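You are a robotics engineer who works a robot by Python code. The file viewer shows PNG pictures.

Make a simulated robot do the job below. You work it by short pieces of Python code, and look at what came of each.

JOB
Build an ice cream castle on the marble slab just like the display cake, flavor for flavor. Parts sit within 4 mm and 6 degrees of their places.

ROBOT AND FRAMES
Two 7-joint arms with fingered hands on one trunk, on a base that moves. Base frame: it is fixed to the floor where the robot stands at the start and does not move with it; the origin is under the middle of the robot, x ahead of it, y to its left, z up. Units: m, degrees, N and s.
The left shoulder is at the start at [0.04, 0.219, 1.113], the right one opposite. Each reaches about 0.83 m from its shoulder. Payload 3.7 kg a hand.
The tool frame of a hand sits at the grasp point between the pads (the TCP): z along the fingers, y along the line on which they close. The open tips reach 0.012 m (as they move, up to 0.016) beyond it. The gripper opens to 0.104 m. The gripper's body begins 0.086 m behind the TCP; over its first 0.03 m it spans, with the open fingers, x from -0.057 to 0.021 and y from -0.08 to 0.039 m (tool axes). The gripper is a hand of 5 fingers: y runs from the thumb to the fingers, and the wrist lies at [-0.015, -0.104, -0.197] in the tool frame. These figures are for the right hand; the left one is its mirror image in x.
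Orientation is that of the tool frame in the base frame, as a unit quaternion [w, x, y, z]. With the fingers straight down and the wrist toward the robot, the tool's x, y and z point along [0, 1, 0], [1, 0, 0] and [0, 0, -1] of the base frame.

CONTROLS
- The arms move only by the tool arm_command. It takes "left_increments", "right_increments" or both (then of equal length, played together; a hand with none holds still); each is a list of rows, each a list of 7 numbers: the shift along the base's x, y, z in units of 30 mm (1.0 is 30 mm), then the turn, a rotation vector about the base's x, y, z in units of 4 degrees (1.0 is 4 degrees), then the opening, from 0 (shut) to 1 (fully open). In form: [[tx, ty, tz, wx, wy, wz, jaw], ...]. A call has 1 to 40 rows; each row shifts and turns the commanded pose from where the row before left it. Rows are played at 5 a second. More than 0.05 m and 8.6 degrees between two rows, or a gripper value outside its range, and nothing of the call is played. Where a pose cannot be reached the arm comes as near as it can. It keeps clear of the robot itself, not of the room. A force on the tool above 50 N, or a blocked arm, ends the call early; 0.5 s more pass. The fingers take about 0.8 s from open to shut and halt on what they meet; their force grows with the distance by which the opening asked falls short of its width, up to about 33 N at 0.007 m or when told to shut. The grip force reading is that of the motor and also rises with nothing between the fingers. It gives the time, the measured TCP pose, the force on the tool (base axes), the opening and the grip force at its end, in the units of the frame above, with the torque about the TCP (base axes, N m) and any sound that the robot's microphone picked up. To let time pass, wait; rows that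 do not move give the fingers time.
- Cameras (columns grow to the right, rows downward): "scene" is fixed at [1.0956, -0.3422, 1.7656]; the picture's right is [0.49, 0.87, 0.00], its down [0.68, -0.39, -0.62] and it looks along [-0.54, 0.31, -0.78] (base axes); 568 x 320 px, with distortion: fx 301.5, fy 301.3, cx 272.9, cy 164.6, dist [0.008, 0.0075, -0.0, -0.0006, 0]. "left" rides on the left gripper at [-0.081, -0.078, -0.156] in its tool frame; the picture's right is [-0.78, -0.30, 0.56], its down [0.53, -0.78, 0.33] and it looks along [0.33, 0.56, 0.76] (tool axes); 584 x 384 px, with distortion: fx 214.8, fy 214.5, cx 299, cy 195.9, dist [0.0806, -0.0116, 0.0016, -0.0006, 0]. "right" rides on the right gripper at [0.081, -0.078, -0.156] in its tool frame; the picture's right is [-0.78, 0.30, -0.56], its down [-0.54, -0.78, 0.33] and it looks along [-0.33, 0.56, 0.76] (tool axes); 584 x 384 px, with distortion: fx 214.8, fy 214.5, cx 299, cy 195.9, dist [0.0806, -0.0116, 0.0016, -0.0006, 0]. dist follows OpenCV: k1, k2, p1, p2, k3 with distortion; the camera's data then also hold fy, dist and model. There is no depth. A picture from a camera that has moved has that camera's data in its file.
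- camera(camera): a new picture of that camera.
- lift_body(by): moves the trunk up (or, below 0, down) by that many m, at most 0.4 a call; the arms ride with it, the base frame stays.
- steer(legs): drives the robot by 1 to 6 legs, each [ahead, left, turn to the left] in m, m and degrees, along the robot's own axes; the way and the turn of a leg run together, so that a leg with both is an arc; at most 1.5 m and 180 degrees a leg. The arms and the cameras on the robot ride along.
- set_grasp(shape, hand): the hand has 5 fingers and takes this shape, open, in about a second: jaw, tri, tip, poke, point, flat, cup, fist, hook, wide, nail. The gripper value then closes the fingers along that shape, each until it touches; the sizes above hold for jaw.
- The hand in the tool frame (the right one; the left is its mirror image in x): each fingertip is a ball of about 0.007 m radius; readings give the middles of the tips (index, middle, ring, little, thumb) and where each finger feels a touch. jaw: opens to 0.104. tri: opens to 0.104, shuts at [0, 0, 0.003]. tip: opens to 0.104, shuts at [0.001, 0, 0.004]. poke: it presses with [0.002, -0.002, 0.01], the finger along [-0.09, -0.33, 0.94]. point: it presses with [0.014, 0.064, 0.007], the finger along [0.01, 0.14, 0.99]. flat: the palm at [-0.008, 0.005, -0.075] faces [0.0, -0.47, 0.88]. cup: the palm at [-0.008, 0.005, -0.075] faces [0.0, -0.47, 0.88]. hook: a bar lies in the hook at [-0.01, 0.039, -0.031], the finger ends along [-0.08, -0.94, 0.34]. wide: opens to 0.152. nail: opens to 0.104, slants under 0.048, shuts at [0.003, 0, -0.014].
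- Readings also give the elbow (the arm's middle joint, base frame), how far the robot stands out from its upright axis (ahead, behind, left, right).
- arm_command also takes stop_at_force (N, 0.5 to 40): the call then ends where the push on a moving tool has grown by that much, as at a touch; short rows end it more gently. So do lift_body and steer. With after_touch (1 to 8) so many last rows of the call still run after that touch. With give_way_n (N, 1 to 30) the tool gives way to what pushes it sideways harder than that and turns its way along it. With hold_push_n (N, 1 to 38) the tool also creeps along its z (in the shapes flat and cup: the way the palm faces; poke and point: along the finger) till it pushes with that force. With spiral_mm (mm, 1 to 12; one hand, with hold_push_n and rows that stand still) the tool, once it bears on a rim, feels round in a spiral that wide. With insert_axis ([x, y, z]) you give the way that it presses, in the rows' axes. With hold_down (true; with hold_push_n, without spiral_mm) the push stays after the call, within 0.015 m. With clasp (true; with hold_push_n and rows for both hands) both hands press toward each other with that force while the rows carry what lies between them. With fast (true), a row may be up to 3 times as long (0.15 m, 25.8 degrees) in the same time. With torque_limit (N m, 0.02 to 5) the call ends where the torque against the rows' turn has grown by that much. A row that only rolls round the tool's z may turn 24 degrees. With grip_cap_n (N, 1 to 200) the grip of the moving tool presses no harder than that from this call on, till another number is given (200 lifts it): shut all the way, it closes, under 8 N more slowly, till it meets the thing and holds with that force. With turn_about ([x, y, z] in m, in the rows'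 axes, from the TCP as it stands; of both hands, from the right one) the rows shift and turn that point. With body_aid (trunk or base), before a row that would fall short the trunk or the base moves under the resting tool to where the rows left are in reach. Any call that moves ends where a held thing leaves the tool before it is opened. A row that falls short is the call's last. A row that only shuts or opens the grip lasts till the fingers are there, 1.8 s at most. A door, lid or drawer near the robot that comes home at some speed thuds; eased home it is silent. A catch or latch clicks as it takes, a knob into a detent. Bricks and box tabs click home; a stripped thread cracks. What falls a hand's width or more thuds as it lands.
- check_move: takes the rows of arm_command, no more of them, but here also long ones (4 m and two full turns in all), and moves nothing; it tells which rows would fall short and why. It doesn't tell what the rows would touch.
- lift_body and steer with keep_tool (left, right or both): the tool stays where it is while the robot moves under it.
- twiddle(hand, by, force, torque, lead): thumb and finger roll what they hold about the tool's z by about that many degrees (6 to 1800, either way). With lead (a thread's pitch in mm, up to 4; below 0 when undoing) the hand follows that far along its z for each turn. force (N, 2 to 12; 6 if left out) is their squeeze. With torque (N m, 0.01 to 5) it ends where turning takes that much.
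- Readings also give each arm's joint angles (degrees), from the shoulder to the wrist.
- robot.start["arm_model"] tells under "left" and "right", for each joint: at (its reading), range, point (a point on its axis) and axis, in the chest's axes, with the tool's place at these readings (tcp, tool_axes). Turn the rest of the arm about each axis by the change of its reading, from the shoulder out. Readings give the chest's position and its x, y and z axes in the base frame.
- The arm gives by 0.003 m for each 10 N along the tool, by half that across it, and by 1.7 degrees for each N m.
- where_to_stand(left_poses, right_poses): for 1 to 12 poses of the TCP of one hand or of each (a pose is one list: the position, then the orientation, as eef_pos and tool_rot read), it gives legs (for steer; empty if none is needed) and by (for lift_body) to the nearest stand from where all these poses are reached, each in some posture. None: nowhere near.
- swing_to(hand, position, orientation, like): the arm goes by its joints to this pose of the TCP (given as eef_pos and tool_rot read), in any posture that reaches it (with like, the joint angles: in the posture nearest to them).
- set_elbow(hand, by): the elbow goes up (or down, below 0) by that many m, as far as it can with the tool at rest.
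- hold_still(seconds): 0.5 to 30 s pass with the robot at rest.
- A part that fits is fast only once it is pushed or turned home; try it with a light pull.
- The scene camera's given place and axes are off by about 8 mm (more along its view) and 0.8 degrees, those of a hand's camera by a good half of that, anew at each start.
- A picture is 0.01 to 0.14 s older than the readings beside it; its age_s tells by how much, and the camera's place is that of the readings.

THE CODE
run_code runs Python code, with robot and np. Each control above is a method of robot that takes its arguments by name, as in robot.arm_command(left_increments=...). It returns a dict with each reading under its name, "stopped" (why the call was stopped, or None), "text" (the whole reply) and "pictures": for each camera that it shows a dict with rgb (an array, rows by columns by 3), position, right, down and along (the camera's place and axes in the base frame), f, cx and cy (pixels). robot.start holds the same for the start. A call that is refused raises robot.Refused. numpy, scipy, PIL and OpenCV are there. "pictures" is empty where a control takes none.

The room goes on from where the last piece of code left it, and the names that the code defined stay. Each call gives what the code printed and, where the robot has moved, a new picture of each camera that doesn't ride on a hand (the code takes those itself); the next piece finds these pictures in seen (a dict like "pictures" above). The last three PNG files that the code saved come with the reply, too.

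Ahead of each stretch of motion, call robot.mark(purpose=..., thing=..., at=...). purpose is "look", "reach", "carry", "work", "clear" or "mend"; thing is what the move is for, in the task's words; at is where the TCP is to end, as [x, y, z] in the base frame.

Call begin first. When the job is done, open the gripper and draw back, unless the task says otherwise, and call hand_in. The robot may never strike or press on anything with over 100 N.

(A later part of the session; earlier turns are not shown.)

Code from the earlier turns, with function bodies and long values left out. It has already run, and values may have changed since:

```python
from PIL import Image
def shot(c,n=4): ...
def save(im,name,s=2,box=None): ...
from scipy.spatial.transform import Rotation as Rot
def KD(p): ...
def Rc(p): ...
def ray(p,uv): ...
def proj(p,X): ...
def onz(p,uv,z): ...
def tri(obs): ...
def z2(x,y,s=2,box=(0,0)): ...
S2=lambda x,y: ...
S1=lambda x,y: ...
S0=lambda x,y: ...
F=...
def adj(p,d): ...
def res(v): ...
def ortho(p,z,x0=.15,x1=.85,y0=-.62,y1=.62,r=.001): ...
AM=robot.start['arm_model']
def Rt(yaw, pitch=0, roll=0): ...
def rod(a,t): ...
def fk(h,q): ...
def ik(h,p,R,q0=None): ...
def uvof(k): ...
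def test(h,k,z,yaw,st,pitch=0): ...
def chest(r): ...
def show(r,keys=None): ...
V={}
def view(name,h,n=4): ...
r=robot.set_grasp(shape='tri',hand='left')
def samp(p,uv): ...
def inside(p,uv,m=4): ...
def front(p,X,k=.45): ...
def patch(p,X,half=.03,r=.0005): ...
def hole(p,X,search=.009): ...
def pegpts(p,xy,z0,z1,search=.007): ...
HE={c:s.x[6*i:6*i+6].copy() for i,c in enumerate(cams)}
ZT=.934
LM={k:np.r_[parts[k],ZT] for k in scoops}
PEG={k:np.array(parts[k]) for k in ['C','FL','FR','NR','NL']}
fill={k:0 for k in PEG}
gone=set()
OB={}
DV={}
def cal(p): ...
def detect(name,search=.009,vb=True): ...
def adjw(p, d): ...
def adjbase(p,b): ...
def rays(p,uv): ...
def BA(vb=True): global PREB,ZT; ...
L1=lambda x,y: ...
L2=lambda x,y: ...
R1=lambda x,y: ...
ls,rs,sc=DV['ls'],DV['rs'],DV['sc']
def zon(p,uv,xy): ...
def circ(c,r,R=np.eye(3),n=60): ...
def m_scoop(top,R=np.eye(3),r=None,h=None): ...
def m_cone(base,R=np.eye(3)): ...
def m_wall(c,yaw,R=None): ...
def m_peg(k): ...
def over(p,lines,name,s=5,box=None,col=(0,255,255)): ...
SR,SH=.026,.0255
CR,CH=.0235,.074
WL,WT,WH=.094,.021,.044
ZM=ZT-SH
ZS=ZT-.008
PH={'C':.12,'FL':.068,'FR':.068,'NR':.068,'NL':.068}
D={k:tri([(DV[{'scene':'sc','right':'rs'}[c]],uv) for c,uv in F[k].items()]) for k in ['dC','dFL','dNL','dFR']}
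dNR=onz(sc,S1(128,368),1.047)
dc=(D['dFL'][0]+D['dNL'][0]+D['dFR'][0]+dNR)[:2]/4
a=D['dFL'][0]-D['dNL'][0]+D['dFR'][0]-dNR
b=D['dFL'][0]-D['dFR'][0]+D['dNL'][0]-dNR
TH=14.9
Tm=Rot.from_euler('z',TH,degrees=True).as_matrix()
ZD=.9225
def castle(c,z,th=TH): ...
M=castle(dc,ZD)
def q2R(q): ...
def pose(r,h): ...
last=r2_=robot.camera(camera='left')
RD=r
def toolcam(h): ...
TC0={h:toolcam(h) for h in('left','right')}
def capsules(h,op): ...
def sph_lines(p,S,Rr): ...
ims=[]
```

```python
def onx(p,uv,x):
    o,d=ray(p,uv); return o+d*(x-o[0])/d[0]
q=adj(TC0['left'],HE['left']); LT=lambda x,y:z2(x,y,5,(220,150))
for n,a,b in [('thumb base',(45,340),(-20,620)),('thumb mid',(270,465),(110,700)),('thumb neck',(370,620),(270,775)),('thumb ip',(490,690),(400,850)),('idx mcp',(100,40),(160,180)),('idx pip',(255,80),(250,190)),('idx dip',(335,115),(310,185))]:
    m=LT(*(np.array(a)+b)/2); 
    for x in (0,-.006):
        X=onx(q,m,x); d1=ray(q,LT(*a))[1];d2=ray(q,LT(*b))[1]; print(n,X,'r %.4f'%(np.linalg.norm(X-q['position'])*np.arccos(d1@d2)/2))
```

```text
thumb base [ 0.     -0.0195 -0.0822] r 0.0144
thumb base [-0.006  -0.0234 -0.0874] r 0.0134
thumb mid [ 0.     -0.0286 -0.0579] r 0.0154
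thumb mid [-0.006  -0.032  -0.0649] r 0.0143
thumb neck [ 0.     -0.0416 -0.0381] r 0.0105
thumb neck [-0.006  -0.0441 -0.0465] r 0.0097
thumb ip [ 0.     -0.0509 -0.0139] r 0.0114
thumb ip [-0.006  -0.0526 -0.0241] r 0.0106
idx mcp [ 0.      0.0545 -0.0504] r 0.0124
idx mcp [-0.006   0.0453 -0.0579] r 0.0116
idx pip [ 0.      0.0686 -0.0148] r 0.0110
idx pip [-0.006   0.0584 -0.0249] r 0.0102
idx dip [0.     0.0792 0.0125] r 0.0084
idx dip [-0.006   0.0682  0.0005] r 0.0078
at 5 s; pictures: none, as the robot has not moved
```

```python
print('ring joint',onx(q,LT(130,330),.027))
def capsules(h,op):
    g=op/2+.008
    W=np.array([-.015,-.104,-.197]); a=np.array([0,.603,.798])
    tz=.008
    C=[(W,W+.075*a,.038,'wrist'),
       ([-.003,-.05,-.125],[.006,.022,-.09],.018,'palm'),([-.028,-.05,-.125],[-.041,.015,-.094],.018,'palm'),([-.015,-.05,-.125],[-.016,.02,-.09],.018,'palm'),
       ([.003,-.021,-.087],[.003,-.013-.29*g,-.06],.016,'thumb'),([.003,-.013-.29*g,-.06],[.001,-.006-.78*g,-.016],.012,'thumb'),([.001,-.006-.78*g,-.016],[0,-g,tz],.008,'tip'),
       ([.081,-.078,-.156],[.09,-.092,-.175],.02,'cam'),([.09,-.092,-.175],W+.04*a,.01,'cam')]
    for x0,x1 in((.011,.0085),(-.009,-.0085)):
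        C+=[([x0,.027,-.08],[x0,.022+.55*g,-.038],.011,'fing'),([x0,.022+.55*g,-.038],[x1,.012+.85*g,-.014],.01,'fing'),([x1,.012+.85*g,-.014],[x1,g,tz],.008,'tip')]
    for x0,x1,dz in((-.028,-.026,0),(-.047,-.037,-.008)):
        C+=[([x0,.024,-.083+dz],[x0,.028,-.043+dz],.011,'curl'),([x0,.028,-.043+dz],[x1,.003,-.038+dz],.01,'curl'),([x1,.003,-.038+dz],[x1,-.008,-.055+dz],.009,'curl')]
    m=np.array([1 if h=='right' else -1,1,1]); S=[];Rr=[];N=[]
    for A,B,rr,n in C:
        A,B=np.array(A)*m,np.array(B)*m; k=max(2,int(np.linalg.norm(B-A)/(rr*.6))+1)
        for t in np.linspace(0,1,k): S.append(A+(B-A)*t);Rr.append(rr);N.append(n)
    return np.array(S),np.array(Rr),N
def RH(h,yaw,lean=0,pitch=0): return Rt(TH+yaw,pitch,lean if h=='right' else -lean)
def box2(a,b): return np.hypot(np.maximum(a,0),np.maximum(b,0))+np.minimum(np.maximum(a,b),0)
def sdf(o,X):
    t=o[0]
    if t=='cyl': _,xy,r_,z0,z1=o; return box2(np.hypot(*(X[:,:2]-xy).T)-r_,np.maximum(z0-X[:,2],X[:,2]-z1))
    if t=='cone':
        _,xy,z0=o; rr=np.hypot(*(X[:,:2]-xy).T); z=X[:,2]-z0; A=np.array([CR+.001,.016]);B=np.array([.002,CH]); Pq=np.c_[rr,z]
        tt=np.clip((Pq-A)@(B-A)/((B-A)@(B-A)),0,1); dd=np.linalg.norm(Pq-A-tt[:,None]*(B-A),axis=1)
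        ins=(z>.016)&(z<CH)&(rr<A[0]+(B[0]-A[0])*(z-.016)/(CH-.016))
        return np.minimum(np.where(ins,-dd,dd),box2(rr-CR,np.maximum(-z,z-.016)))
    if t=='box':
        _,xy,yaw,l,w,z0,z1=o; c,s_=np.cos(np.radians(yaw)),np.sin(np.radians(yaw)); d=X[:,:2]-xy
        return box2(box2(abs(d@[c,s_])-l/2,abs(d@[-s_,c])-w/2),np.maximum(z0-X[:,2],X[:,2]-z1))
CONE={k:onz(sc,uv,ZM+CH-.001)[:2] for k,uv in dict(cone1=S2(928,132),cone2=S2(1221,291),cone3=S2(835,578),cone4=S0(355,845),cone5=S0(217,537)).items()}
WALL={}
for k,(a,b) in dict(wallA=(S2(722,160),S2(835,84)),wallB=(S2(686,312),S2(850,386)),wallC=(S2(1088,349),S2(1245,446)),wallD=(S0(301,681),S0(375,767))).items():
    A,B=onz(sc,a,ZM+WH),onz(sc,b,ZM+WH); WALL[k]=((A+B)[:2]/2,np.degrees(np.arctan2(*(B-A)[1::-1])))
print(CONE,WALL)
T2=Tm[:2,:2]
WPOS=lambda k:(PEG['C']+T2@{'N':[-.075,0],'F':[.075,0],'L':[0,.075],'R':[0,-.075]}[k],TH+(90 if k in 'NF' else 0))
capped=set(); wallset=set()
def obstacles(skip=()):
    O={'mat':('box',np.array([.55,-.05]),TH,.5,1.2,.5,ZM),'slab':('box',PEG['C'],TH,.22,.22,.5,ZS)}
    for k,X in LM.items(): O[k]=('cyl',X[:2],SR,ZM,ZT)
    for k,xy in CONE.items(): O[k]=('cone',xy,ZM)
    for k,(xy,yw) in WALL.items(): O[k]=('box',xy,yw,WL,WT,ZM,ZM+WH)
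    for k,xy in PEG.items():
        O['peg'+k]=('cyl',xy,.003,ZS,ZS+PH[k])
        if fill[k]: O['tow'+k]=('cyl',xy,SR,ZS,ZS+fill[k])
        if k in capped: O['cap'+k]=('cone',xy,ZS+fill[k])
        d=dc+xy-PEG['C']; hh=ZD+(4 if k=='C' else 2)*SH; O['d'+k]=('cyl',d,SR,ZM,hh); O['dc'+k]=('cone',d,hh)
    for k in 'NFLR':
        xy,yw=WPOS(k); O['dw'+k]=('box',xy-PEG['C']+dc,yw,WL,WT,ZM,ZD+WH)
        if k in wallset: O['w'+k]=('box',xy,yw,WL,WT,ZS,ZS+WH)
    return {k:v for k,v in O.items() if k not in skip and k not in gone}
def clear(h,p,R,op,skip=(),elbow=None,O=None,held=None):
    S,Rr,N=capsules(h,op); X=S@R.T+p; N=list(N)
    if elbow is not None:
        E=X[0]+np.linspace(0,1,12)[:,None]*(elbow-X[0]); X=np.vstack([X,E]); Rr=np.r_[Rr,np.linspace(.045,.062,12)]; N+=['arm']*12
    if held is not None:
        X=np.vstack([X,held@R.T+p]); Rr=np.r_[Rr,np.zeros(len(held))]; N+=['held']*len(held)
    best=(9,'','')
    for k,o in (O or obstacles(skip)).items():
        d=sdf(o,X)-Rr; i=d.argmin()
        if d[i]<best[0]: best=(round(float(d[i]),4),k,N[i])
    return best
CP,CR_=chest(RD)
def ikb(h,p,R,q0=None):
    qq,e=ik(h,CR_.T@(p-CP),CR_.T@R,q0); rg=np.array(AM[h]['range']); mg=np.minimum(qq-rg[:,0],rg[:,1]-qq)
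    return qq,e,mg,fk(h,qq)[2][3]@CR_.T+CP
def scan(h,G,lean,op,skip,yaws,tz=.007,pitch=0):
    out=[]
    for yw in yaws:
        R=RH(h,yw,lean,pitch); p=np.array(G)-R[:,2]*tz; qq,e,mg,el=ikb(h,p,R)
        c=clear(h,p,R,op,tuple(skip)+('mat','slab'),el); out.append('%d: %.0fmm %s/%s m%d%s'%(yw,c[0]*1000,c[1],c[2],mg.min(),'!' if e>1 else ''))
    print(h,skip,' | '.join(out))
scan('left',LM['van1']-[0,0,.012],25,.075,['van1'],range(-90,31,15))
scan('left',np.r_[PEG['C'],ZS+.0135],25,.07,[],range(-90,31,15))
scan('left',LM['choc1']-[0,0,.012],0,.075,['choc1'],range(-90,31,15))
scan('left',LM['choc2']-[0,0,.012],0,.075,['choc2'],range(-90,31,15))
scan('left',LM['mint1']-[0,0,.012],0,.075,['mint1'],range(-90,31,15))
scan('left',LM['straw2']-[0,0,.012],0,.075,['straw2'],range(-90,31,15))
scan('left',np.r_[PEG['NL'],ZS+.0135],0,.07,['pegNL'],range(-90,31,15))
scan('left',np.r_[PEG['FL'],ZS+.0135],0,.07,['pegFL'],range(-90,31,15))
scan('right',LM['mint2']-[0,0,.012],25,.075,['mint2'],range(-30,91,15))
scan('right',np.r_[PEG['C'],ZS+.039],25,.07,[],range(-30,91,15))
for k in ['choc3','van2','straw3','mint3','choc4']: scan('right',LM[k]-[0,0,.012],0,.075,[k],range(-30,91,15))
for k in ['FR','NR']: scan('right',np.r_[PEG[k],ZS+.0135],0,.07,['peg'+k],range(-30,91,15))
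```

```text
ring joint [ 0.027   0.033  -0.0298]
{'cone1': array([0.3492, 0.4031]), 'cone2': array([0.517, 0.451]), 'cone3': array([0.5761, 0.1793]), 'cone4': array([ 0.7603, -0.4004]), 'cone5': array([ 0.485 , -0.4115])} {'wallA': (array([0.2749, 0.3672]), np.float64(104.35611985108223)), 'wallB': (array([0.4172, 0.2591]), np.float64(25.16280358732921)), 'wallC': (array([0.5401, 0.4057]), np.float64(13.205658742807202)), 'wallD': (array([ 0.6592, -0.3842]), np.float64(15.16961603887542))}
left ['van1'] -90: 0mm wallB/curl m28 | -75: -7mm wallB/curl m37 | -60: -9mm wallB/curl m36 | -45: -5mm wallB/curl m28 | -30: 2mm wallB/fing m21 | -15: 1mm wallB/fing m13 | 0: 2mm wallB/fing m6 | 15: 4mm wallB/fing m0 | 30: 9mm wallB/fing m0!
left [] -90: 17mm pegC/thumb m31 | -75: 17mm pegC/thumb m41 | -60: 17mm pegC/thumb m49 | -45: 16mm pegFL/palm m40 | -30: 9mm pegFL/curl m31 | -15: 17mm pegFL/curl m24 | 0: 17mm pegC/thumb m19 | 15: 17mm pegC/thumb m17 | 30: 17mm pegC/thumb m16
left ['choc1'] -90: -6mm wallB/thumb m42 | -75: -6mm wallB/tip m43 | -60: -3mm wallB/tip m36 | -45: 2mm wallB/thumb m30 | -30: 9mm wallB/thumb m25 | -15: 17mm wallB/curl m21 | 0: 15mm wallB/curl m20 | 15: 15mm wallB/curl m20 | 30: 12mm wallB/curl m15
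left ['choc2'] -90: 10mm wallB/fing m29 | -75: 12mm wallB/fing m38 | -60: 18mm mint1/fing m38 | -45: 10mm mint1/fing m42 | -30: 7mm mint1/fing m47 | -15: 7mm mint1/fing m41 | 0: -1mm wallC/fing m37 | 15: 0mm wallC/fing m35 | 30: 1mm wallC/fing m33
left ['mint1'] -90: -6mm wallC/tip m20 | -75: -4mm wallC/tip m33 | -60: 1mm wallC/thumb m43 | -45: 8mm wallC/thumb m51 | -30: 13mm choc2/tip m57 | -15: 14mm choc2/tip m57 | 0: 15mm wallC/curl m48 | 15: 12mm wallC/curl m42 | 30: 4mm wallC/fing m31
left ['straw2'] -90: 6mm cone3/tip m30 | -75: 5mm cone3/tip m39 | -60: 11mm cone3/tip m48 | -45: 21mm cone3/tip m54 | -30: 33mm cone3/tip m57 | -15: 39mm wallB/tip m54 | 0: 37mm mint1/curl m48 | 15: 36mm mint1/curl m39 | 30: 31mm mint1/fing m30
left ['pegNL'] -90: 41mm pegC/curl m25 | -75: 49mm pegC/fing m18 | -60: 44mm pegC/fing m13 | -45: 45mm pegC/fing m8 | -30: 44mm pegC/fing m5 | -15: 48mm pegC/fing m3 | 0: 56mm pegC/fing m4 | 15: 55mm choc1/fing m6 | 30: 51mm choc1/fing m10
left ['pegFL'] -90: 40mm choc1/tip m42 | -75: 33mm choc1/tip m49 | -60: 30mm cone3/curl m48 | -45: 21mm cone3/curl m42 | -30: 21mm cone3/curl m37 | -15: 19mm cone3/tip m35 | 0: 13mm cone3/tip m35 | 15: 12mm cone3/tip m26 | 30: 12mm cone3/tip m24
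right ['mint2'] -30: 1mm dcC/arm m42 | -15: -14mm dcC/arm m51 | 0: -36mm dcC/arm m53 | 15: -40mm dcC/arm m52 | 30: -21mm dcC/arm m50 | 45: -30mm dcC/arm m41 | 60: -2mm dcC/arm m7 | 75: 8mm dcC/arm m5! | 90: 12mm van2/tip m5!
right [] -30: 17mm pegC/thumb m16 | -15: 17mm pegC/thumb m22 | 0: 17mm pegC/thumb m23 | 15: 17mm pegC/thumb m27 | 30: 17mm pegC/thumb m34 | 45: 17mm pegC/thumb m42 | 60: 0mm dcC/arm m49 | 75: -6mm dcC/arm m44 | 90: -2mm dcC/arm m34
right ['choc3'] -30: 29mm cone3/tip m9 | -15: 40mm cone3/thumb m16 | 0: 34mm dcNL/arm m22 | 15: 30mm dcNL/arm m25 | 30: 24mm dcC/arm m27 | 45: 20mm dcC/arm m27 | 60: 25mm dcC/arm m24 | 75: 20mm cone3/tip m16 | 90: 13mm cone3/tip m5!
right ['van2'] -30: 4mm dcC/arm m32 | -15: -8mm dcC/arm m38 | 0: -15mm dcC/arm m47 | 15: -19mm dcC/arm m53 | 30: -15mm dcC/arm m56 | 45: -2mm dcC/arm m56 | 60: 12mm mint2/fing m56 | 75: 7mm mint2/fing m49 | 90: 2mm dcC/arm m34
right ['straw3'] -30: 1mm dcC/arm m37 | -15: 12mm dcC/arm m46 | 0: 3mm dcFR/wrist m55 | 15: 0mm dcFR/wrist m59 | 30: 7mm dcFR/wrist m60 | 45: 17mm dFR/thumb m53 | 60: 25mm dFR/thumb m44 | 75: 21mm mint3/tip m35 | 90: 14mm mint3/tip m24
right ['mint3'] -30: 20mm dcFR/wrist m44 | -15: 28mm dcFR/wrist m55 | 0: 37mm dcFR/cam m61 | 15: 23mm dcFR/cam m63 | 30: 22mm wallD/thumb m58 | 45: 15mm wallD/tip m47 | 60: 15mm wallD/thumb m29 | 75: 12mm straw3/fing m5! | 90: 7mm straw3/fing m5!
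right ['choc4'] -30: 24mm wallD/thumb m52 | -15: 34mm wallD/thumb m54 | 0: 31mm cone4/fing m59 | 15: 26mm wallD/fing m66 | 30: 15mm wallD/fing m55 | 45: 6mm wallD/fing m48 | 60: -1mm wallD/fing m32 | 75: -4mm wallD/fing m19 | 90: -3mm wallD/fing m5!
right ['pegFR'] -30: 16mm mint2/tip m23 | -15: 13mm mint2/tip m26 | 0: 14mm mint2/tip m35 | 15: 14mm mint2/tip m39 | 30: 20mm mint2/tip m41 | 45: 10mm dcC/arm m45 | 60: -2mm dcC/arm m50 | 75: -8mm dcC/arm m53 | 90: -12mm dcC/arm m46
right ['pegNR'] -30: 32mm dcNL/curl m18 | -15: 36mm dcNL/curl m14 | 0: 45mm dcNL/curl m11 | 15: 49mm pegC/fing m9 | 30: 44mm pegC/fing m9 | 45: 44mm dcNL/wrist m12 | 60: 36mm dcNL/wrist m16 | 75: 32mm dcNL/wrist m21 | 90: 36mm dcNL/wrist m27
at 5 s; pictures: none, as the robot has not moved
```

```python
import inspect
def capsules(h,op):
    g=op/2+.008
    W=np.array([-.015,-.104,-.197]); a=np.array([0,.603,.798]); tz=.008
    C=[(W,W+.075*a,.038,'wrist'),
       ([-.003,-.05,-.125],[.006,.022,-.09],.018,'palm'),([-.028,-.05,-.125],[-.041,.015,-.094],.018,'palm'),([-.015,-.05,-.125],[-.016,.02,-.09],.018,'palm'),
       ([.003,-.021,-.087],[.003,-.013-.29*g,-.06],.016,'thumb'),([.003,-.013-.29*g,-.06],[.001,-.006-.78*g,-.016],.012,'thumb'),([.001,-.006-.78*g,-.016],[0,-g,tz],.008,'tip'),
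       ([.081,-.078,-.156],[.09,-.092,-.175],.02,'cam'),([.09,-.092,-.175],W+.04*a,.01,'cam')]
    for x0,x1 in((.011,.0085),(-.009,-.0085)):
        C+=[([x0,.027,-.08],[x0,.022+.55*g,-.038],.011,'fing'),([x0,.022+.55*g,-.038],[x1,.012+.85*g,-.014],.01,'fing'),([x1,.012+.85*g,-.014],[x1,g,tz],.008,'tip')]
    for x0,x1,dz in((-.028,-.026,0),(-.047,-.037,-.008)):
        C+=[([x0,.024,-.08+dz],[x0,.031,-.034+dz],.011,'curl'),([x0,.031,-.034+dz],[x1,.003,-.035+dz],.01,'curl'),([x1,.003,-.035+dz],[x1,-.008,-.055+dz],.009,'curl')]
    m=np.array([1 if h=='right' else -1,1,1]); S=[];Rr=[];N=[]
    for A,B,rr,n in C:
        A,B=np.array(A)*m,np.array(B)*m; k=max(2,int(np.linalg.norm(B-A)/(rr*.6))+1)
        for t in np.linspace(0,1,k): S.append(A+(B-A)*t);Rr.append(rr);N.append(n)
    return np.array(S),np.array(Rr),N
OPM=.102
CMD={h:[*pose(RD,h),OPM] for h in('left','right')}
def path(h,wps,v=.032,w=6.5,acc=.012,rad=.05,start=None):
    """wps: (pos,R or None,opening m or None). Rounded corners, smooth speed; returns list of (p,R,op)."""
    p0,R0_,o0=start or CMD[h]; Ps=[p0];Rs=[R0_];Os=[o0]
    for p,R,o in wps: Ps.append(np.array(p,float));Rs.append(Rs[-1] if R is None else R);Os.append(Os[-1] if o is None else o)
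    Q=np.array([np.r_[p,Rot.from_matrix(R@R0_.T).as_rotvec(),o] for p,R,o in zip(Ps,Rs,Os)])
    Ln=np.linalg.norm(np.diff(Q[:,:3],axis=0),axis=1)+1e-9; pts=[Q[0]]
    for i in range(1,len(Q)-1):
        a=Q[i]+(Q[i-1]-Q[i])*min(rad/Ln[i-1],.5 if i>1 else .7); b=Q[i]+(Q[i+1]-Q[i])*min(rad/Ln[i],.5 if i<len(Q)-2 else .7)
        for t in np.linspace(0,1,12): pts.append((1-t)**2*a+2*t*(1-t)*Q[i]+t*t*b)
    pts=np.array(pts+[Q[-1]]); d=np.diff(pts,axis=0)
    ds=np.maximum(np.linalg.norm(d[:,:3],axis=1),np.degrees(np.linalg.norm(d[:,3:6],axis=1))/w*v)+1e-9; s_=np.r_[0,np.cumsum(ds)]; L=s_[-1]
    n=1
    while True:
        sp=np.minimum(v,acc*np.minimum(np.arange(n)+.75,np.arange(n)[::-1]+.6))
        if sp.sum()>=L: break
        n+=1
    ss=np.cumsum(sp)*L/sp.sum(); out=np.stack([np.interp(ss,s_,pts[:,j]) for j in range(7)],1)
    return [(o[:3],Rot.from_rotvec(o[3:6]).as_matrix()@R0_,o[6]) for o in out]
def rows(h,P_):
    p0,R0_,_=CMD[h]; out=[]
    for p,R,o in P_:
        out.append([*((p-p0)/.03),*(np.degrees(Rot.from_matrix(R@R0_.T).as_rotvec())/4),float(np.clip(o/OPM,0,1))]); p0,R0_=p,R
    return [[float(x) for x in r_] for r_ in out]
HELD={'left':None,'right':None}
def vet(h,P_,skip=(),op=None,arm=True):
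    O=obstacles(tuple(skip)); worst=(9,); prev=CMD[h]; qq=RD[h+'_joint angles']; wa=(9,)
    for i,(p,R,o) in enumerate(P_):
        for t in(.5,1):
            c=clear(h,prev[0]+(p-prev[0])*t,R,op or o,O=O,held=HELD[h])
            if c[0]<worst[0]: worst=c+(i,len(P_))
        prev=(p,R,o)
    return worst
def armclear(h,r=None):
    r=r or RD; p,R=pose(r,h); W=p+R@np.array([-.015 if h=='right' else .015,-.104,-.197]); el=np.array(r[h+'_elbow'])
    E=W+np.linspace(0,1,14)[:,None]*(el-W); Rr=np.linspace(.042,.062,14)
    return min((round(float((sdf(o,E)-Rr).min()),3),k) for k,o in obstacles().items())
def run(h,P_,**kw):
    global RD
    r=robot.arm_command(**{h+'_increments':rows(h,P_)},**kw); RD=r; p,R=pose(r,h); tp,tR,to=P_[-1]
    e=(p-tp)*1000; er=np.degrees(Rot.from_matrix(R@tR.T).as_rotvec())
    CMD[h]=[tp,tR,to] if not r['stopped'] else [p,R,to]
    print('%s t=%.1f stop=%s pos=%s err(mm)=%s rot=%s F=%s open=%.4f grip=%.1f elbow=%s arm%s'%(h,r['time_s'],r['stopped'],p,e.round(1),er.round(1),r[h+'_force'],r[h+'_opening'],r[h+'_finger_force'],r[h+'_elbow'],armclear(h)))
    ex=[k for k in r if k not in robot.start and k not in('pictures','text')]
    if ex: print({k:r[k] for k in ex})
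    return r
def chk(h,P_):
    c=robot.check_move(**{h+'_increments':rows(h,P_)}); return c['text']
UP=np.array([0,0,1.])
h='left'; Rg=RH(h,-12); G=LM['choc1']+UP*.05
P_=path(h,[(G+UP*.04,Rg,.076),(G,None,None)])
print(len(P_),vet(h,P_),chk(h,P_))
```

```text
12 (0.0308, 'wallB', 'tip', 11, 12) every row is in reach
left fingertips at the last pose, as now bent (base frame): [[0.489, 0.194, 0.987], [0.489, 0.212, 0.986], [0.422, 0.224, 1.043], [0.419, 0.236, 1.047], [0.37, 0.197, 0.988]]
at 5 s; pictures: scene
```

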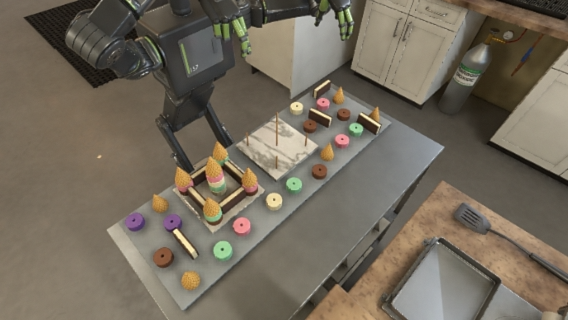

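```python
robot.mark(purpose='reach',thing='chocolate scoop',at=[float(x) for x in LM['choc1']-UP*.004])
r=run(h,P_); print(r['left_fingertips'],r['left_joint angles'],r['chest position'])
NV=[0]
def look(h,search=.006,n=3,vb=True):
    NV[0]+=1; name='%s_%d'%(h[0],NV[0]); p=view(name,h,n); p['tcp']=pose(RD,h); detect(name,search,False)
    if vb: print(name,list(OB[name]['h']),{k:len(v) for k,v in OB[name]['p'].items()})
    return name
n=look(h); BA()
def world():
    M=sum([m_scoop(LM[k]) for k in LM if k not in gone],[])+sum([m_peg(k) for k in PEG],[])
    for k in CONE:
        if k not in gone: M+=m_cone(np.r_[CONE[k],ZM])[:2]
    for k in WALL:
        if k not in gone: M+=m_wall(np.r_[WALL[k][0],ZM],WALL[k][1])
    return M
over(DV[n],world(),'l.png',3)
```

```text
left t=8.8 stop=None pos=[0.4311 0.1996 0.9903] err(mm)=[ 0.1 -2.   2.4] rot=[-0.1 -0.1 -0.1] F=[1.2, 0.7, 0.7] open=0.0775 grip=0.1 elbow=[0.1177, 0.4109, 1.1331] arm(0.155, 'wallA')
{"left joints allow a turn about the tool's z of": [210.0, -120.0]}
[[-0.0079, 0.0461, 0.004], [0.0093, 0.0462, 0.0036], [0.0246, -0.0069, -0.0551], [0.0367, -0.0077, -0.0623], [0.0, -0.0477, 0.0034]] [62.1, 58.2, -61.9, 125.5, 51.6, -77.6, 51.5] [0.0401, -0.1034, 1.2101]
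l_1 ['choc1', 'choc3', 'mint2'] {'C': 15, 'FL': 9, 'NL': 9}
rms 0.29 ZT 0.9365 +- 0.0030 pre [ 0.0001  0.001  -0.0008]
scene [ 0.0042 -0.002  -0.0026 -0.0117 -0.0025  0.0004] [0.0038 0.0035 0.004  0.0034 0.0034 0.0034]
left [ 0.0014 -0.0037 -0.0009  0.004  -0.0033 -0.0019] [0.002  0.0023 0.0025 0.0026 0.0019 0.0025]
right [-0.0023  0.0008 -0.0002 -0.0012  0.0015  0.0015] [0.0023 0.002  0.0024 0.0026 0.0024 0.0026]
{'C': array([0.4566, 0.0375]), 'FL': array([0.51  , 0.1295]), 'FR': array([ 0.5484, -0.0159]), 'NR': array([ 0.4038, -0.0551]), 'NL': array([0.3646, 0.0909])} [0.0021 0.002  0.0022 0.0021 0.0022 0.002  0.003  0.0022 0.0021 0.002 ]
{'sc': 0.45, 'ls': 0.27, 'rs': 0.14, 'l0': 0.23, 'r0': 0.16, 'l1': 0.23, 'r1': 0.21, 'l2': 0.23, 'r2': 0.2, 'l_1': 0.31}
at 9 s; pictures: scene, l.png
```

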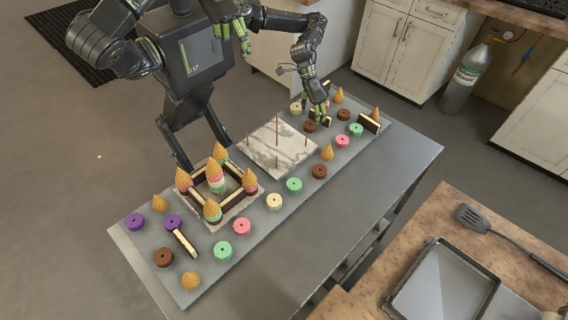

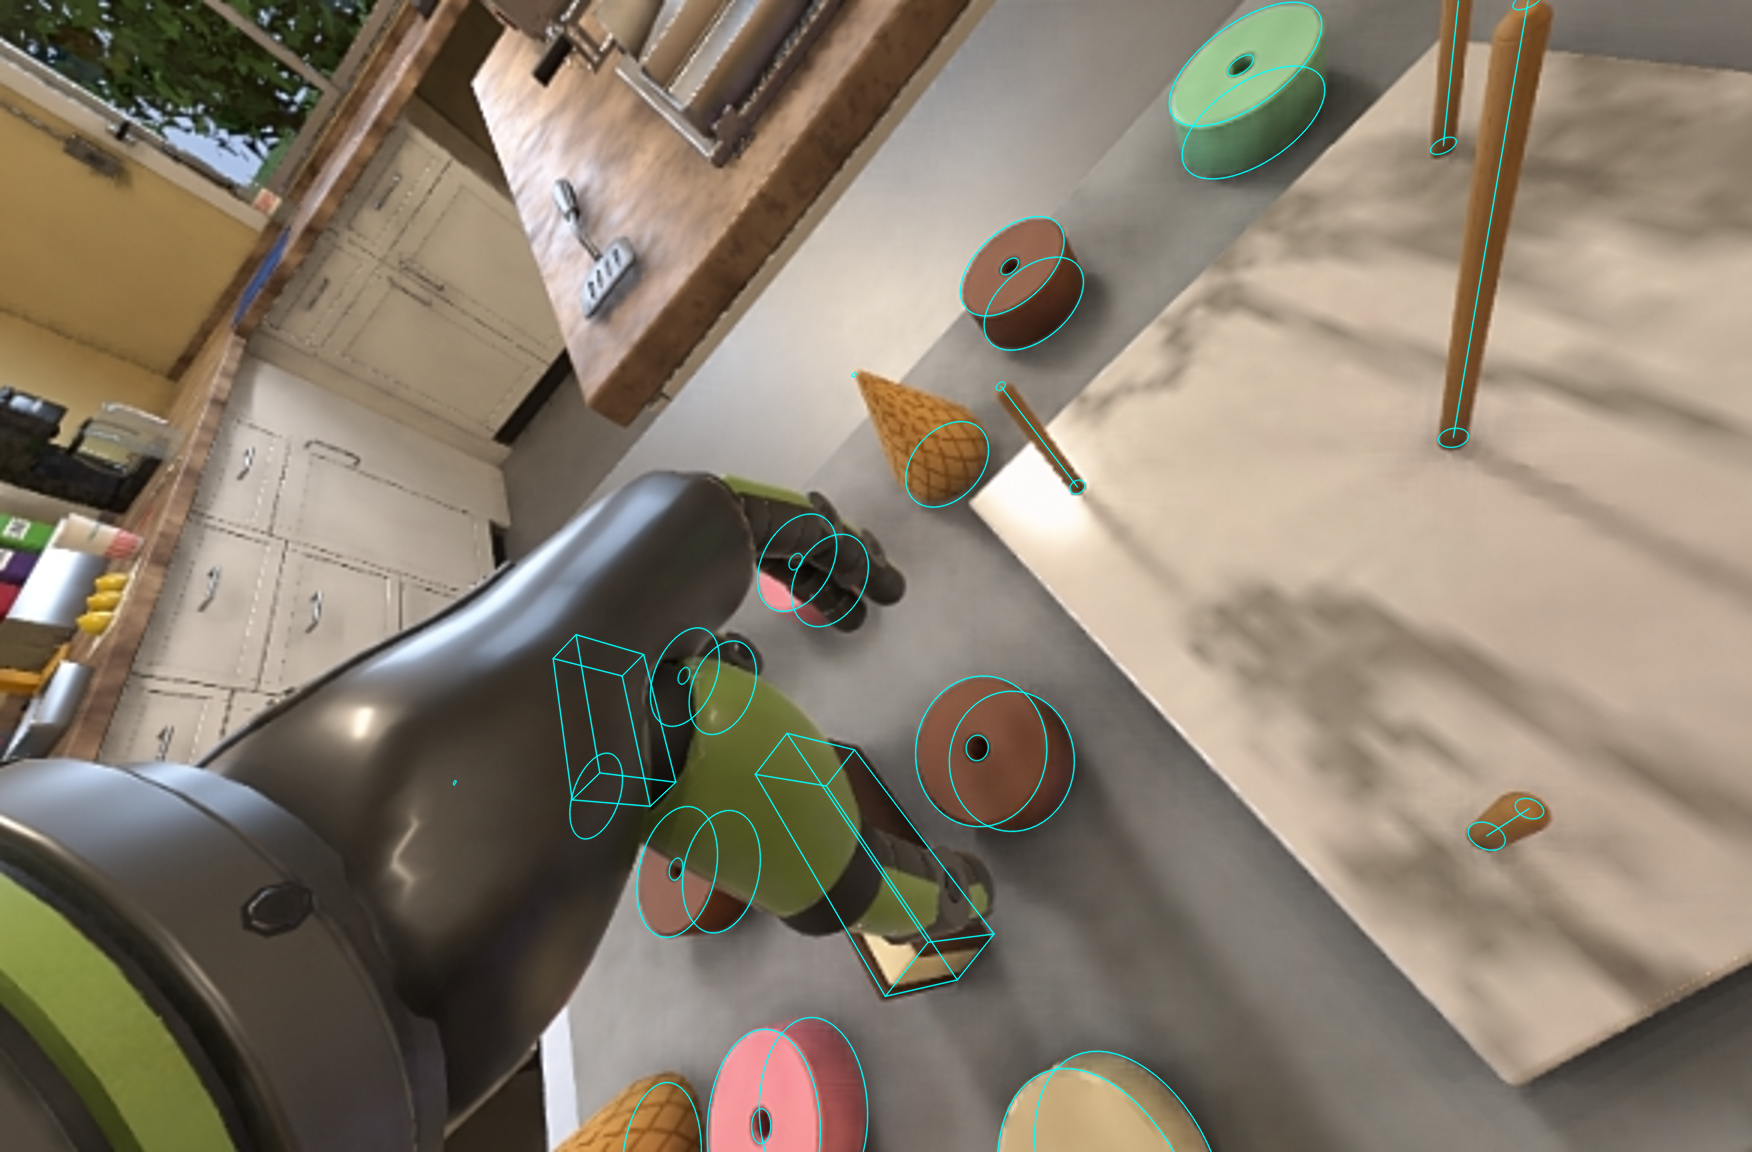

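```python
def sync():
    global ZM,ZS,ZD
    ZM=ZT-SH; ZS=ZT-.008; ZD=ZT-.0154
sync()
def run(h,P_,vb=True,**kw):
    global RD
    L=np.linalg.norm(P_[-1][0]-CMD[h][0])+np.linalg.norm(Rot.from_matrix(P_[-1][1]@CMD[h][1].T).as_rotvec())*.2
    r=robot.arm_command(**{h+'_increments':rows(h,P_)},**kw); RD=r; p,R=pose(r,h); tp,tR,to=P_[-1]
    e=(p-tp)*1000; er=np.degrees(Rot.from_matrix(R@tR.T).as_rotvec())
    g=1 if r['stopped'] else (.85 if L>.1 else .5)
    CMD[h]=[tp+g*e/1000,Rot.from_rotvec(g*er,degrees=True).as_matrix()@tR,to]
    print('%s t=%.1f stop=%s pos=%s err=%s rot=%s F=%s open=%.4f grip=%.1f elbowz=%.3f arm%s'%(h[0],r['time_s'],r['stopped'],p,e.round(1),er.round(1),r[h+'_force'],r[h+'_opening'],r[h+'_finger_force'],r[h+'_elbow'][2],armclear(h)))
    ex=[k for k in r if k not in robot.start and k not in('pictures','text') and 'allow a turn' not in k]
    if ex: print('   ',{k:r[k] for k in ex})
    return r
CMD[h][0]=pose(RD,h)[0]
P_=path(h,[(LM['choc1']-UP*.0075,Rg,.074)],v=.016,acc=.008)
print(vet(h,P_,['choc1','mat']))
r=run(h,P_)
n=look(h)
def close(h,cap=8,n=3):
    p,R,o=CMD[h]; r=run(h,[(p,R,0.)]*n,grip_cap_n=cap); print('   tips',np.array(r[h+'_fingertips'])[[0,1,4]].tolist()); return r
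q=cal(V[n]); hh=hole(q,LM['choc1']); X=onz(q,hh[0],ZT); t,R=pose(RD,h); print('scoop top in tool',R.T@(X-t))
over(q,world(),'l.png',5,(200,130,420,330))
```

```text
(0.0111, 'wallB', 'curl', 5, 6)
l t=10.5 stop=None pos=[0.4319 0.2021 0.9283] err=[-0.  -0.4 -0.7] rot=[-0.1 -0.1 -0.1] F=[0.3, -0.7, 0.0] open=0.0758 grip=0.0 elbowz=1.115 arm(0.123, 'wallA')
l_2 ['choc1', 'choc3'] {'C': 9, 'FL': 8, 'NL': 9}
scoop top in tool [-0.0006  0.0003 -0.0082]
at 10 s; pictures: scene, l.png
```

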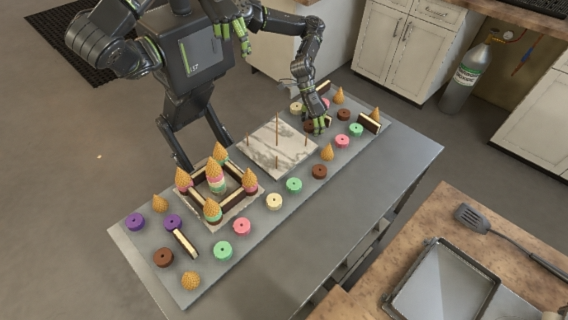

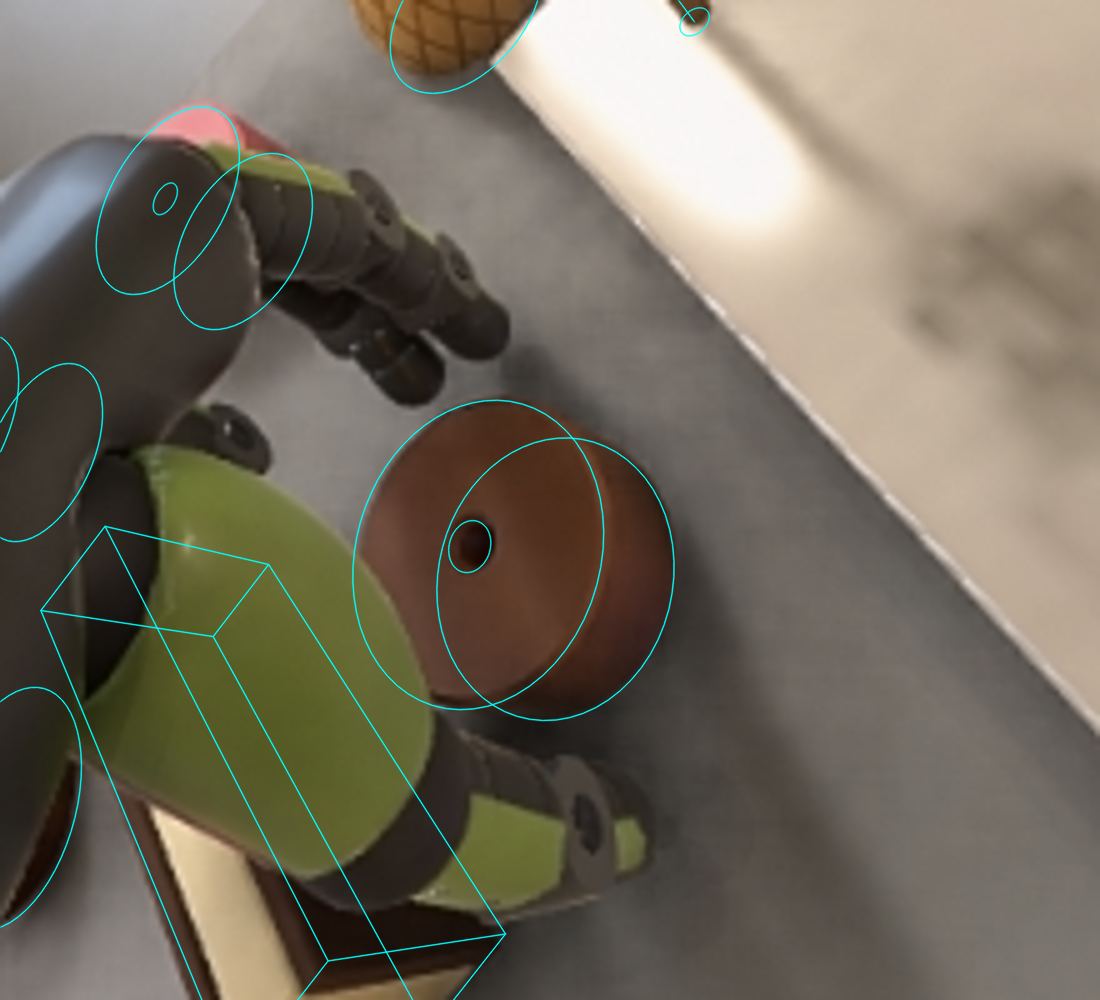

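```python
r=close(h); print(r['text'][-900:])
gone.add('choc1')
n2=look(h); q=cal(V[n2]); hh=hole(q,LM['choc1']); X=onz(q,hh[0],ZT); t,R=pose(RD,h); print('scoop top in tool',R.T@(X-t))
over(q,m_scoop(X),'l.png',7,(240,170,370,310))
```

```text
l t=12.8 stop=None pos=[0.4304 0.2033 0.9289] err=[-1.5  1.   0.2] rot=[-0.  -0.  -0.1] F=[0.1, -0.1, 0.1] open=0.0430 grip=7.9 elbowz=1.115 arm(0.123, 'wallA')
    {'left_mean force': [-0.13, 0.08, -0.06], 'left_touch': [[-0.0063, 0.0236, 0.0037], [0.0084, 0.0228, 0.0041], None, None, [0.001, -0.0264, 0.0039]], 'right_mean force': [-0.13, 0.04, 0.09]}
   tips [[-0.0089, 0.0278, 0.0034], [0.0088, 0.0287, 0.004], [-0.0001, -0.0321, 0.0025]]
2.5, -69.5, 53.0]
left_elbow: [0.1053, 0.4071, 1.1145]
right_eef_pos: [0.3975, -0.0698, 1.3398]
right_tool_rot: [-0.001, 0.614, 0.789, -0.001]
right_force: [0.0, 1.1, -0.7]
right_mean force: [-0.13, 0.04, 0.09]
right_moment: [-0.01, 0.03, 0.03]
right_opening: 0.1021
right_finger_force: 0.0
right_shape: tri
right_fingertips: [[0.0082, 0.0579, 0.0034], [-0.0084, 0.0591, 0.0038], [-0.0254, -0.0073, -0.0552], [-0.0366, -0.0083, -0.0612], [-0.0004, -0.0599, 0.0022]]
right_joint angles: [132.0, 25.5, -71.2, 102.6, 99.4, -109.4, 79.5]
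right_elbow: [0.3686, -0.3685, 1.4168]
left joints allow a turn about the tool's z of: [210.0, -120.0]
trunk travel left (down, up): [-0.45, 0.021]
robot x, y, heading: [0.0367, -0.1063, 14.5]
stands out: [0.523, 0.306, 0.552, 0.405]
chest position: [0.0394, -0.1038, 1.2137]
chest axes: [[0.9685, 0.2491, -0.0019], [-0.2491, 0.9685, -0.0009], [0.0016, 0.0013, 1.0]]
l_3 ['choc3'] {'C': 9, 'FL': 8, 'NL': 9}
scoop top in tool [-0.0022  0.0012 -0.0076]
at 13 s; pictures: scene, l.png
```

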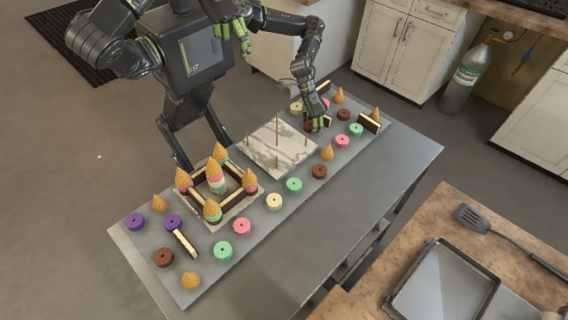

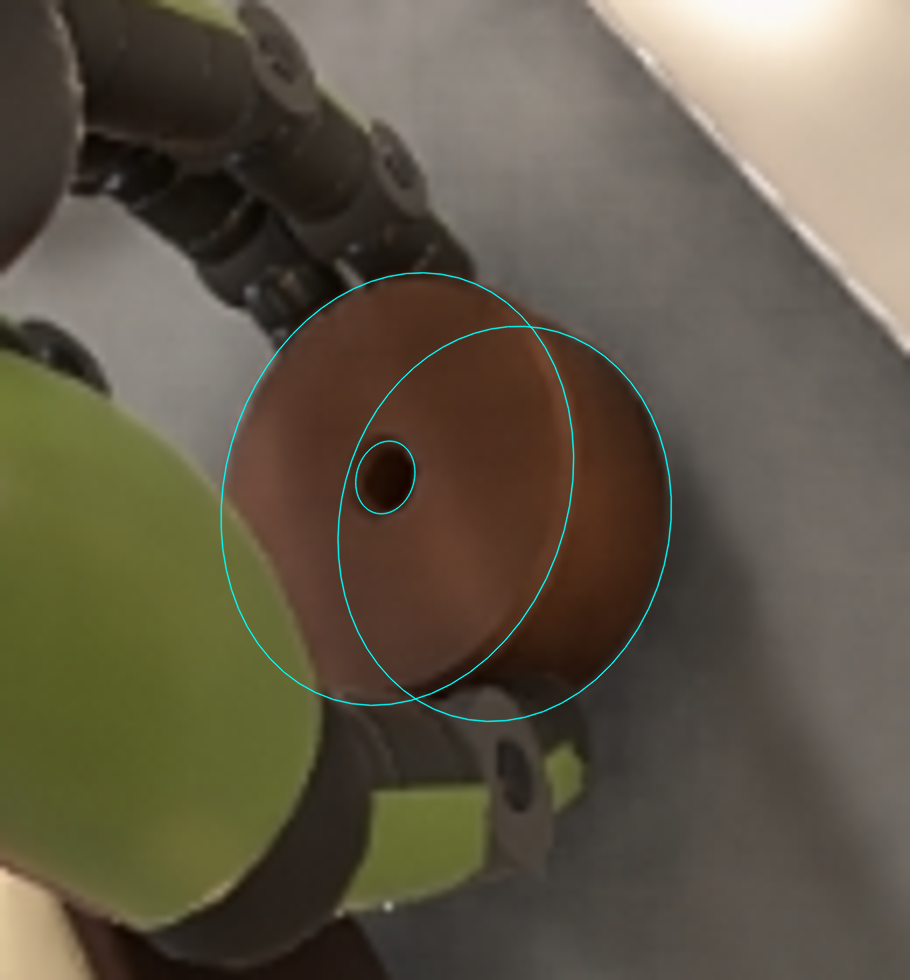

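```python
import time
def ringpts(top,R,r_,hh): return np.vstack([circ(top,r_,R,13),circ(top-R[:,2]*hh,r_,R,13),circ(top-R[:,2]*hh,r_/2,R,7)])
GR={}
def held_world(h,q):
    g=GR[h]; q0=DV[g['view']]; X=onz(q0,g['uv'],g['z']()); M=Rc(q)@Rc(q0).T
    return q['position']+M@(X-q0['position']),M
def note_grasp(h,n,uv,z,kind='scoop'):
    GR[h]=dict(view=n,uv=uv,z=z,kind=kind); X,_=held_world(h,DV[n]); t,R=CMD[h][:2]
    GR[h]['tool']=R.T@(X-t); GR[h]['Rt']=R.T; print('held ref in tool',GR[h]['tool'])
BA(False); sync()
note_grasp(h,n2,hh[0],lambda:ZT)
HELD[h]=ringpts(GR[h]['tool'],GR[h]['Rt'],SR,SH)
PH={'C':.121,'FL':.069,'FR':.069,'NR':.069,'NL':.069}
Rp=RH(h,-55); top=np.r_[PEG['NL'],ZS+PH['NL']+.008+SH]; T=top-Rp@GR[h]['tool']
p0=CMD[h][0]
P_=path(h,[(np.r_[p0[:2],T[2]+.015],None,None),(T+UP*.02,Rp,None),(T,None,None)],v=.025,acc=.008,rad=.04)
print(len(P_),vet(h,P_,['mat'],op=.047),chk(h,P_))
robot.mark(purpose='carry',thing='chocolate scoop to the near-left peg',at=[float(x) for x in np.r_[T[:2],ZS+.0175]])
r=run(h,P_)
n=look(h); BA(); sync()
def aim(h,n,k,z=6):
    q=DV[n]; X,M=held_world(h,q); hh=hole(q,X,.005)
    d=onz(q,hh[0],X[2])-X if hh else np.full(3,np.nan)
    bot=X-M[:,2]*SH+(d if hh else 0); e=PEG[k]-bot[:2]
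    print('hole moved in grip',(d*1000).round(1),'tilt',np.degrees(M[:2,2]).round(1),'to peg (mm)',(e*1000).round(1),'gap %.1f'%((bot[2]-ZS-PH[k])*1000))
    return e,bot,X,M
e,bot,X,M=aim(h,n,'NL')
over(DV[n],m_scoop(X,M)+sum([m_peg(k) for k in PEG],[]),'l.png',4,(200,20,560,384))
```

```text
held ref in tool [-0.0009 -0.0011 -0.0086]
14 (0.012, 'wallB', 'curl', 0, 14) every row is in reach
left fingertips at the last pose, as now bent (base frame): [[0.38, 0.066, 1.019], [0.392, 0.079, 1.019], [0.375, 0.114, 1.087], [0.382, 0.122, 1.092], [0.34, 0.111, 1.02]]
l t=15.9 stop=None pos=[0.3653 0.0912 1.0244] err=[0.5 0.5 1.1] rot=[ 0.  -0.1 -0.2] F=[-0.3, 0.6, -0.1] open=0.0430 grip=7.7 elbowz=1.141 arm(0.157, 'wallA')
    {'left_touch': [[-0.0076, 0.0225, 0.0037], [0.0085, 0.0232, 0.0042], None, None, [0.0009, -0.0272, 0.0026]]}
l_4 ['mint1', 'van2', 'mint3'] {'FR': 7, 'NR': 9, 'NL': 4}
rms 0.31 ZT 0.9369 +- 0.0028 pre [-0.0003  0.0005 -0.0011]
scene [ 0.0042 -0.0031 -0.0014 -0.0114 -0.0027  0.0015] [0.0037 0.0034 0.0035 0.0035 0.0033 0.0033]
left [ 0.0003 -0.0018 -0.0004  0.0053 -0.0024 -0.0014] [0.0016 0.0013 0.0021 0.0021 0.0015 0.0023]
right [-0.004   0.0008 -0.0014 -0.0019  0.0026  0.0023] [0.0019 0.0016 0.0022 0.0025 0.0022 0.0025]
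{'C': array([0.4552, 0.0384]), 'FL': array([0.5087, 0.1303]), 'FR': array([ 0.547 , -0.0153]), 'NR': array([ 0.4017, -0.0539]), 'NL': array([0.3633, 0.092 ])} [0.0011 0.0012 0.0012 0.0012 0.0013 0.0014 0.0015 0.0013 0.001  0.001 ]
{'l0': 0.24, 'r0': 0.15, 'l1': 0.23, 'r1': 0.2, 'l2': 0.23, 'r2': 0.21, 'l_1': 0.32, 'l_2': 0.23, 'l_3': 0.26, 'l_4': 0.35}
hole moved in grip [nan nan nan] tilt [-0.2 -0. ] to peg (mm) [-0.1  0.3] gap 8.9
at 16 s; pictures: scene, l.png
```

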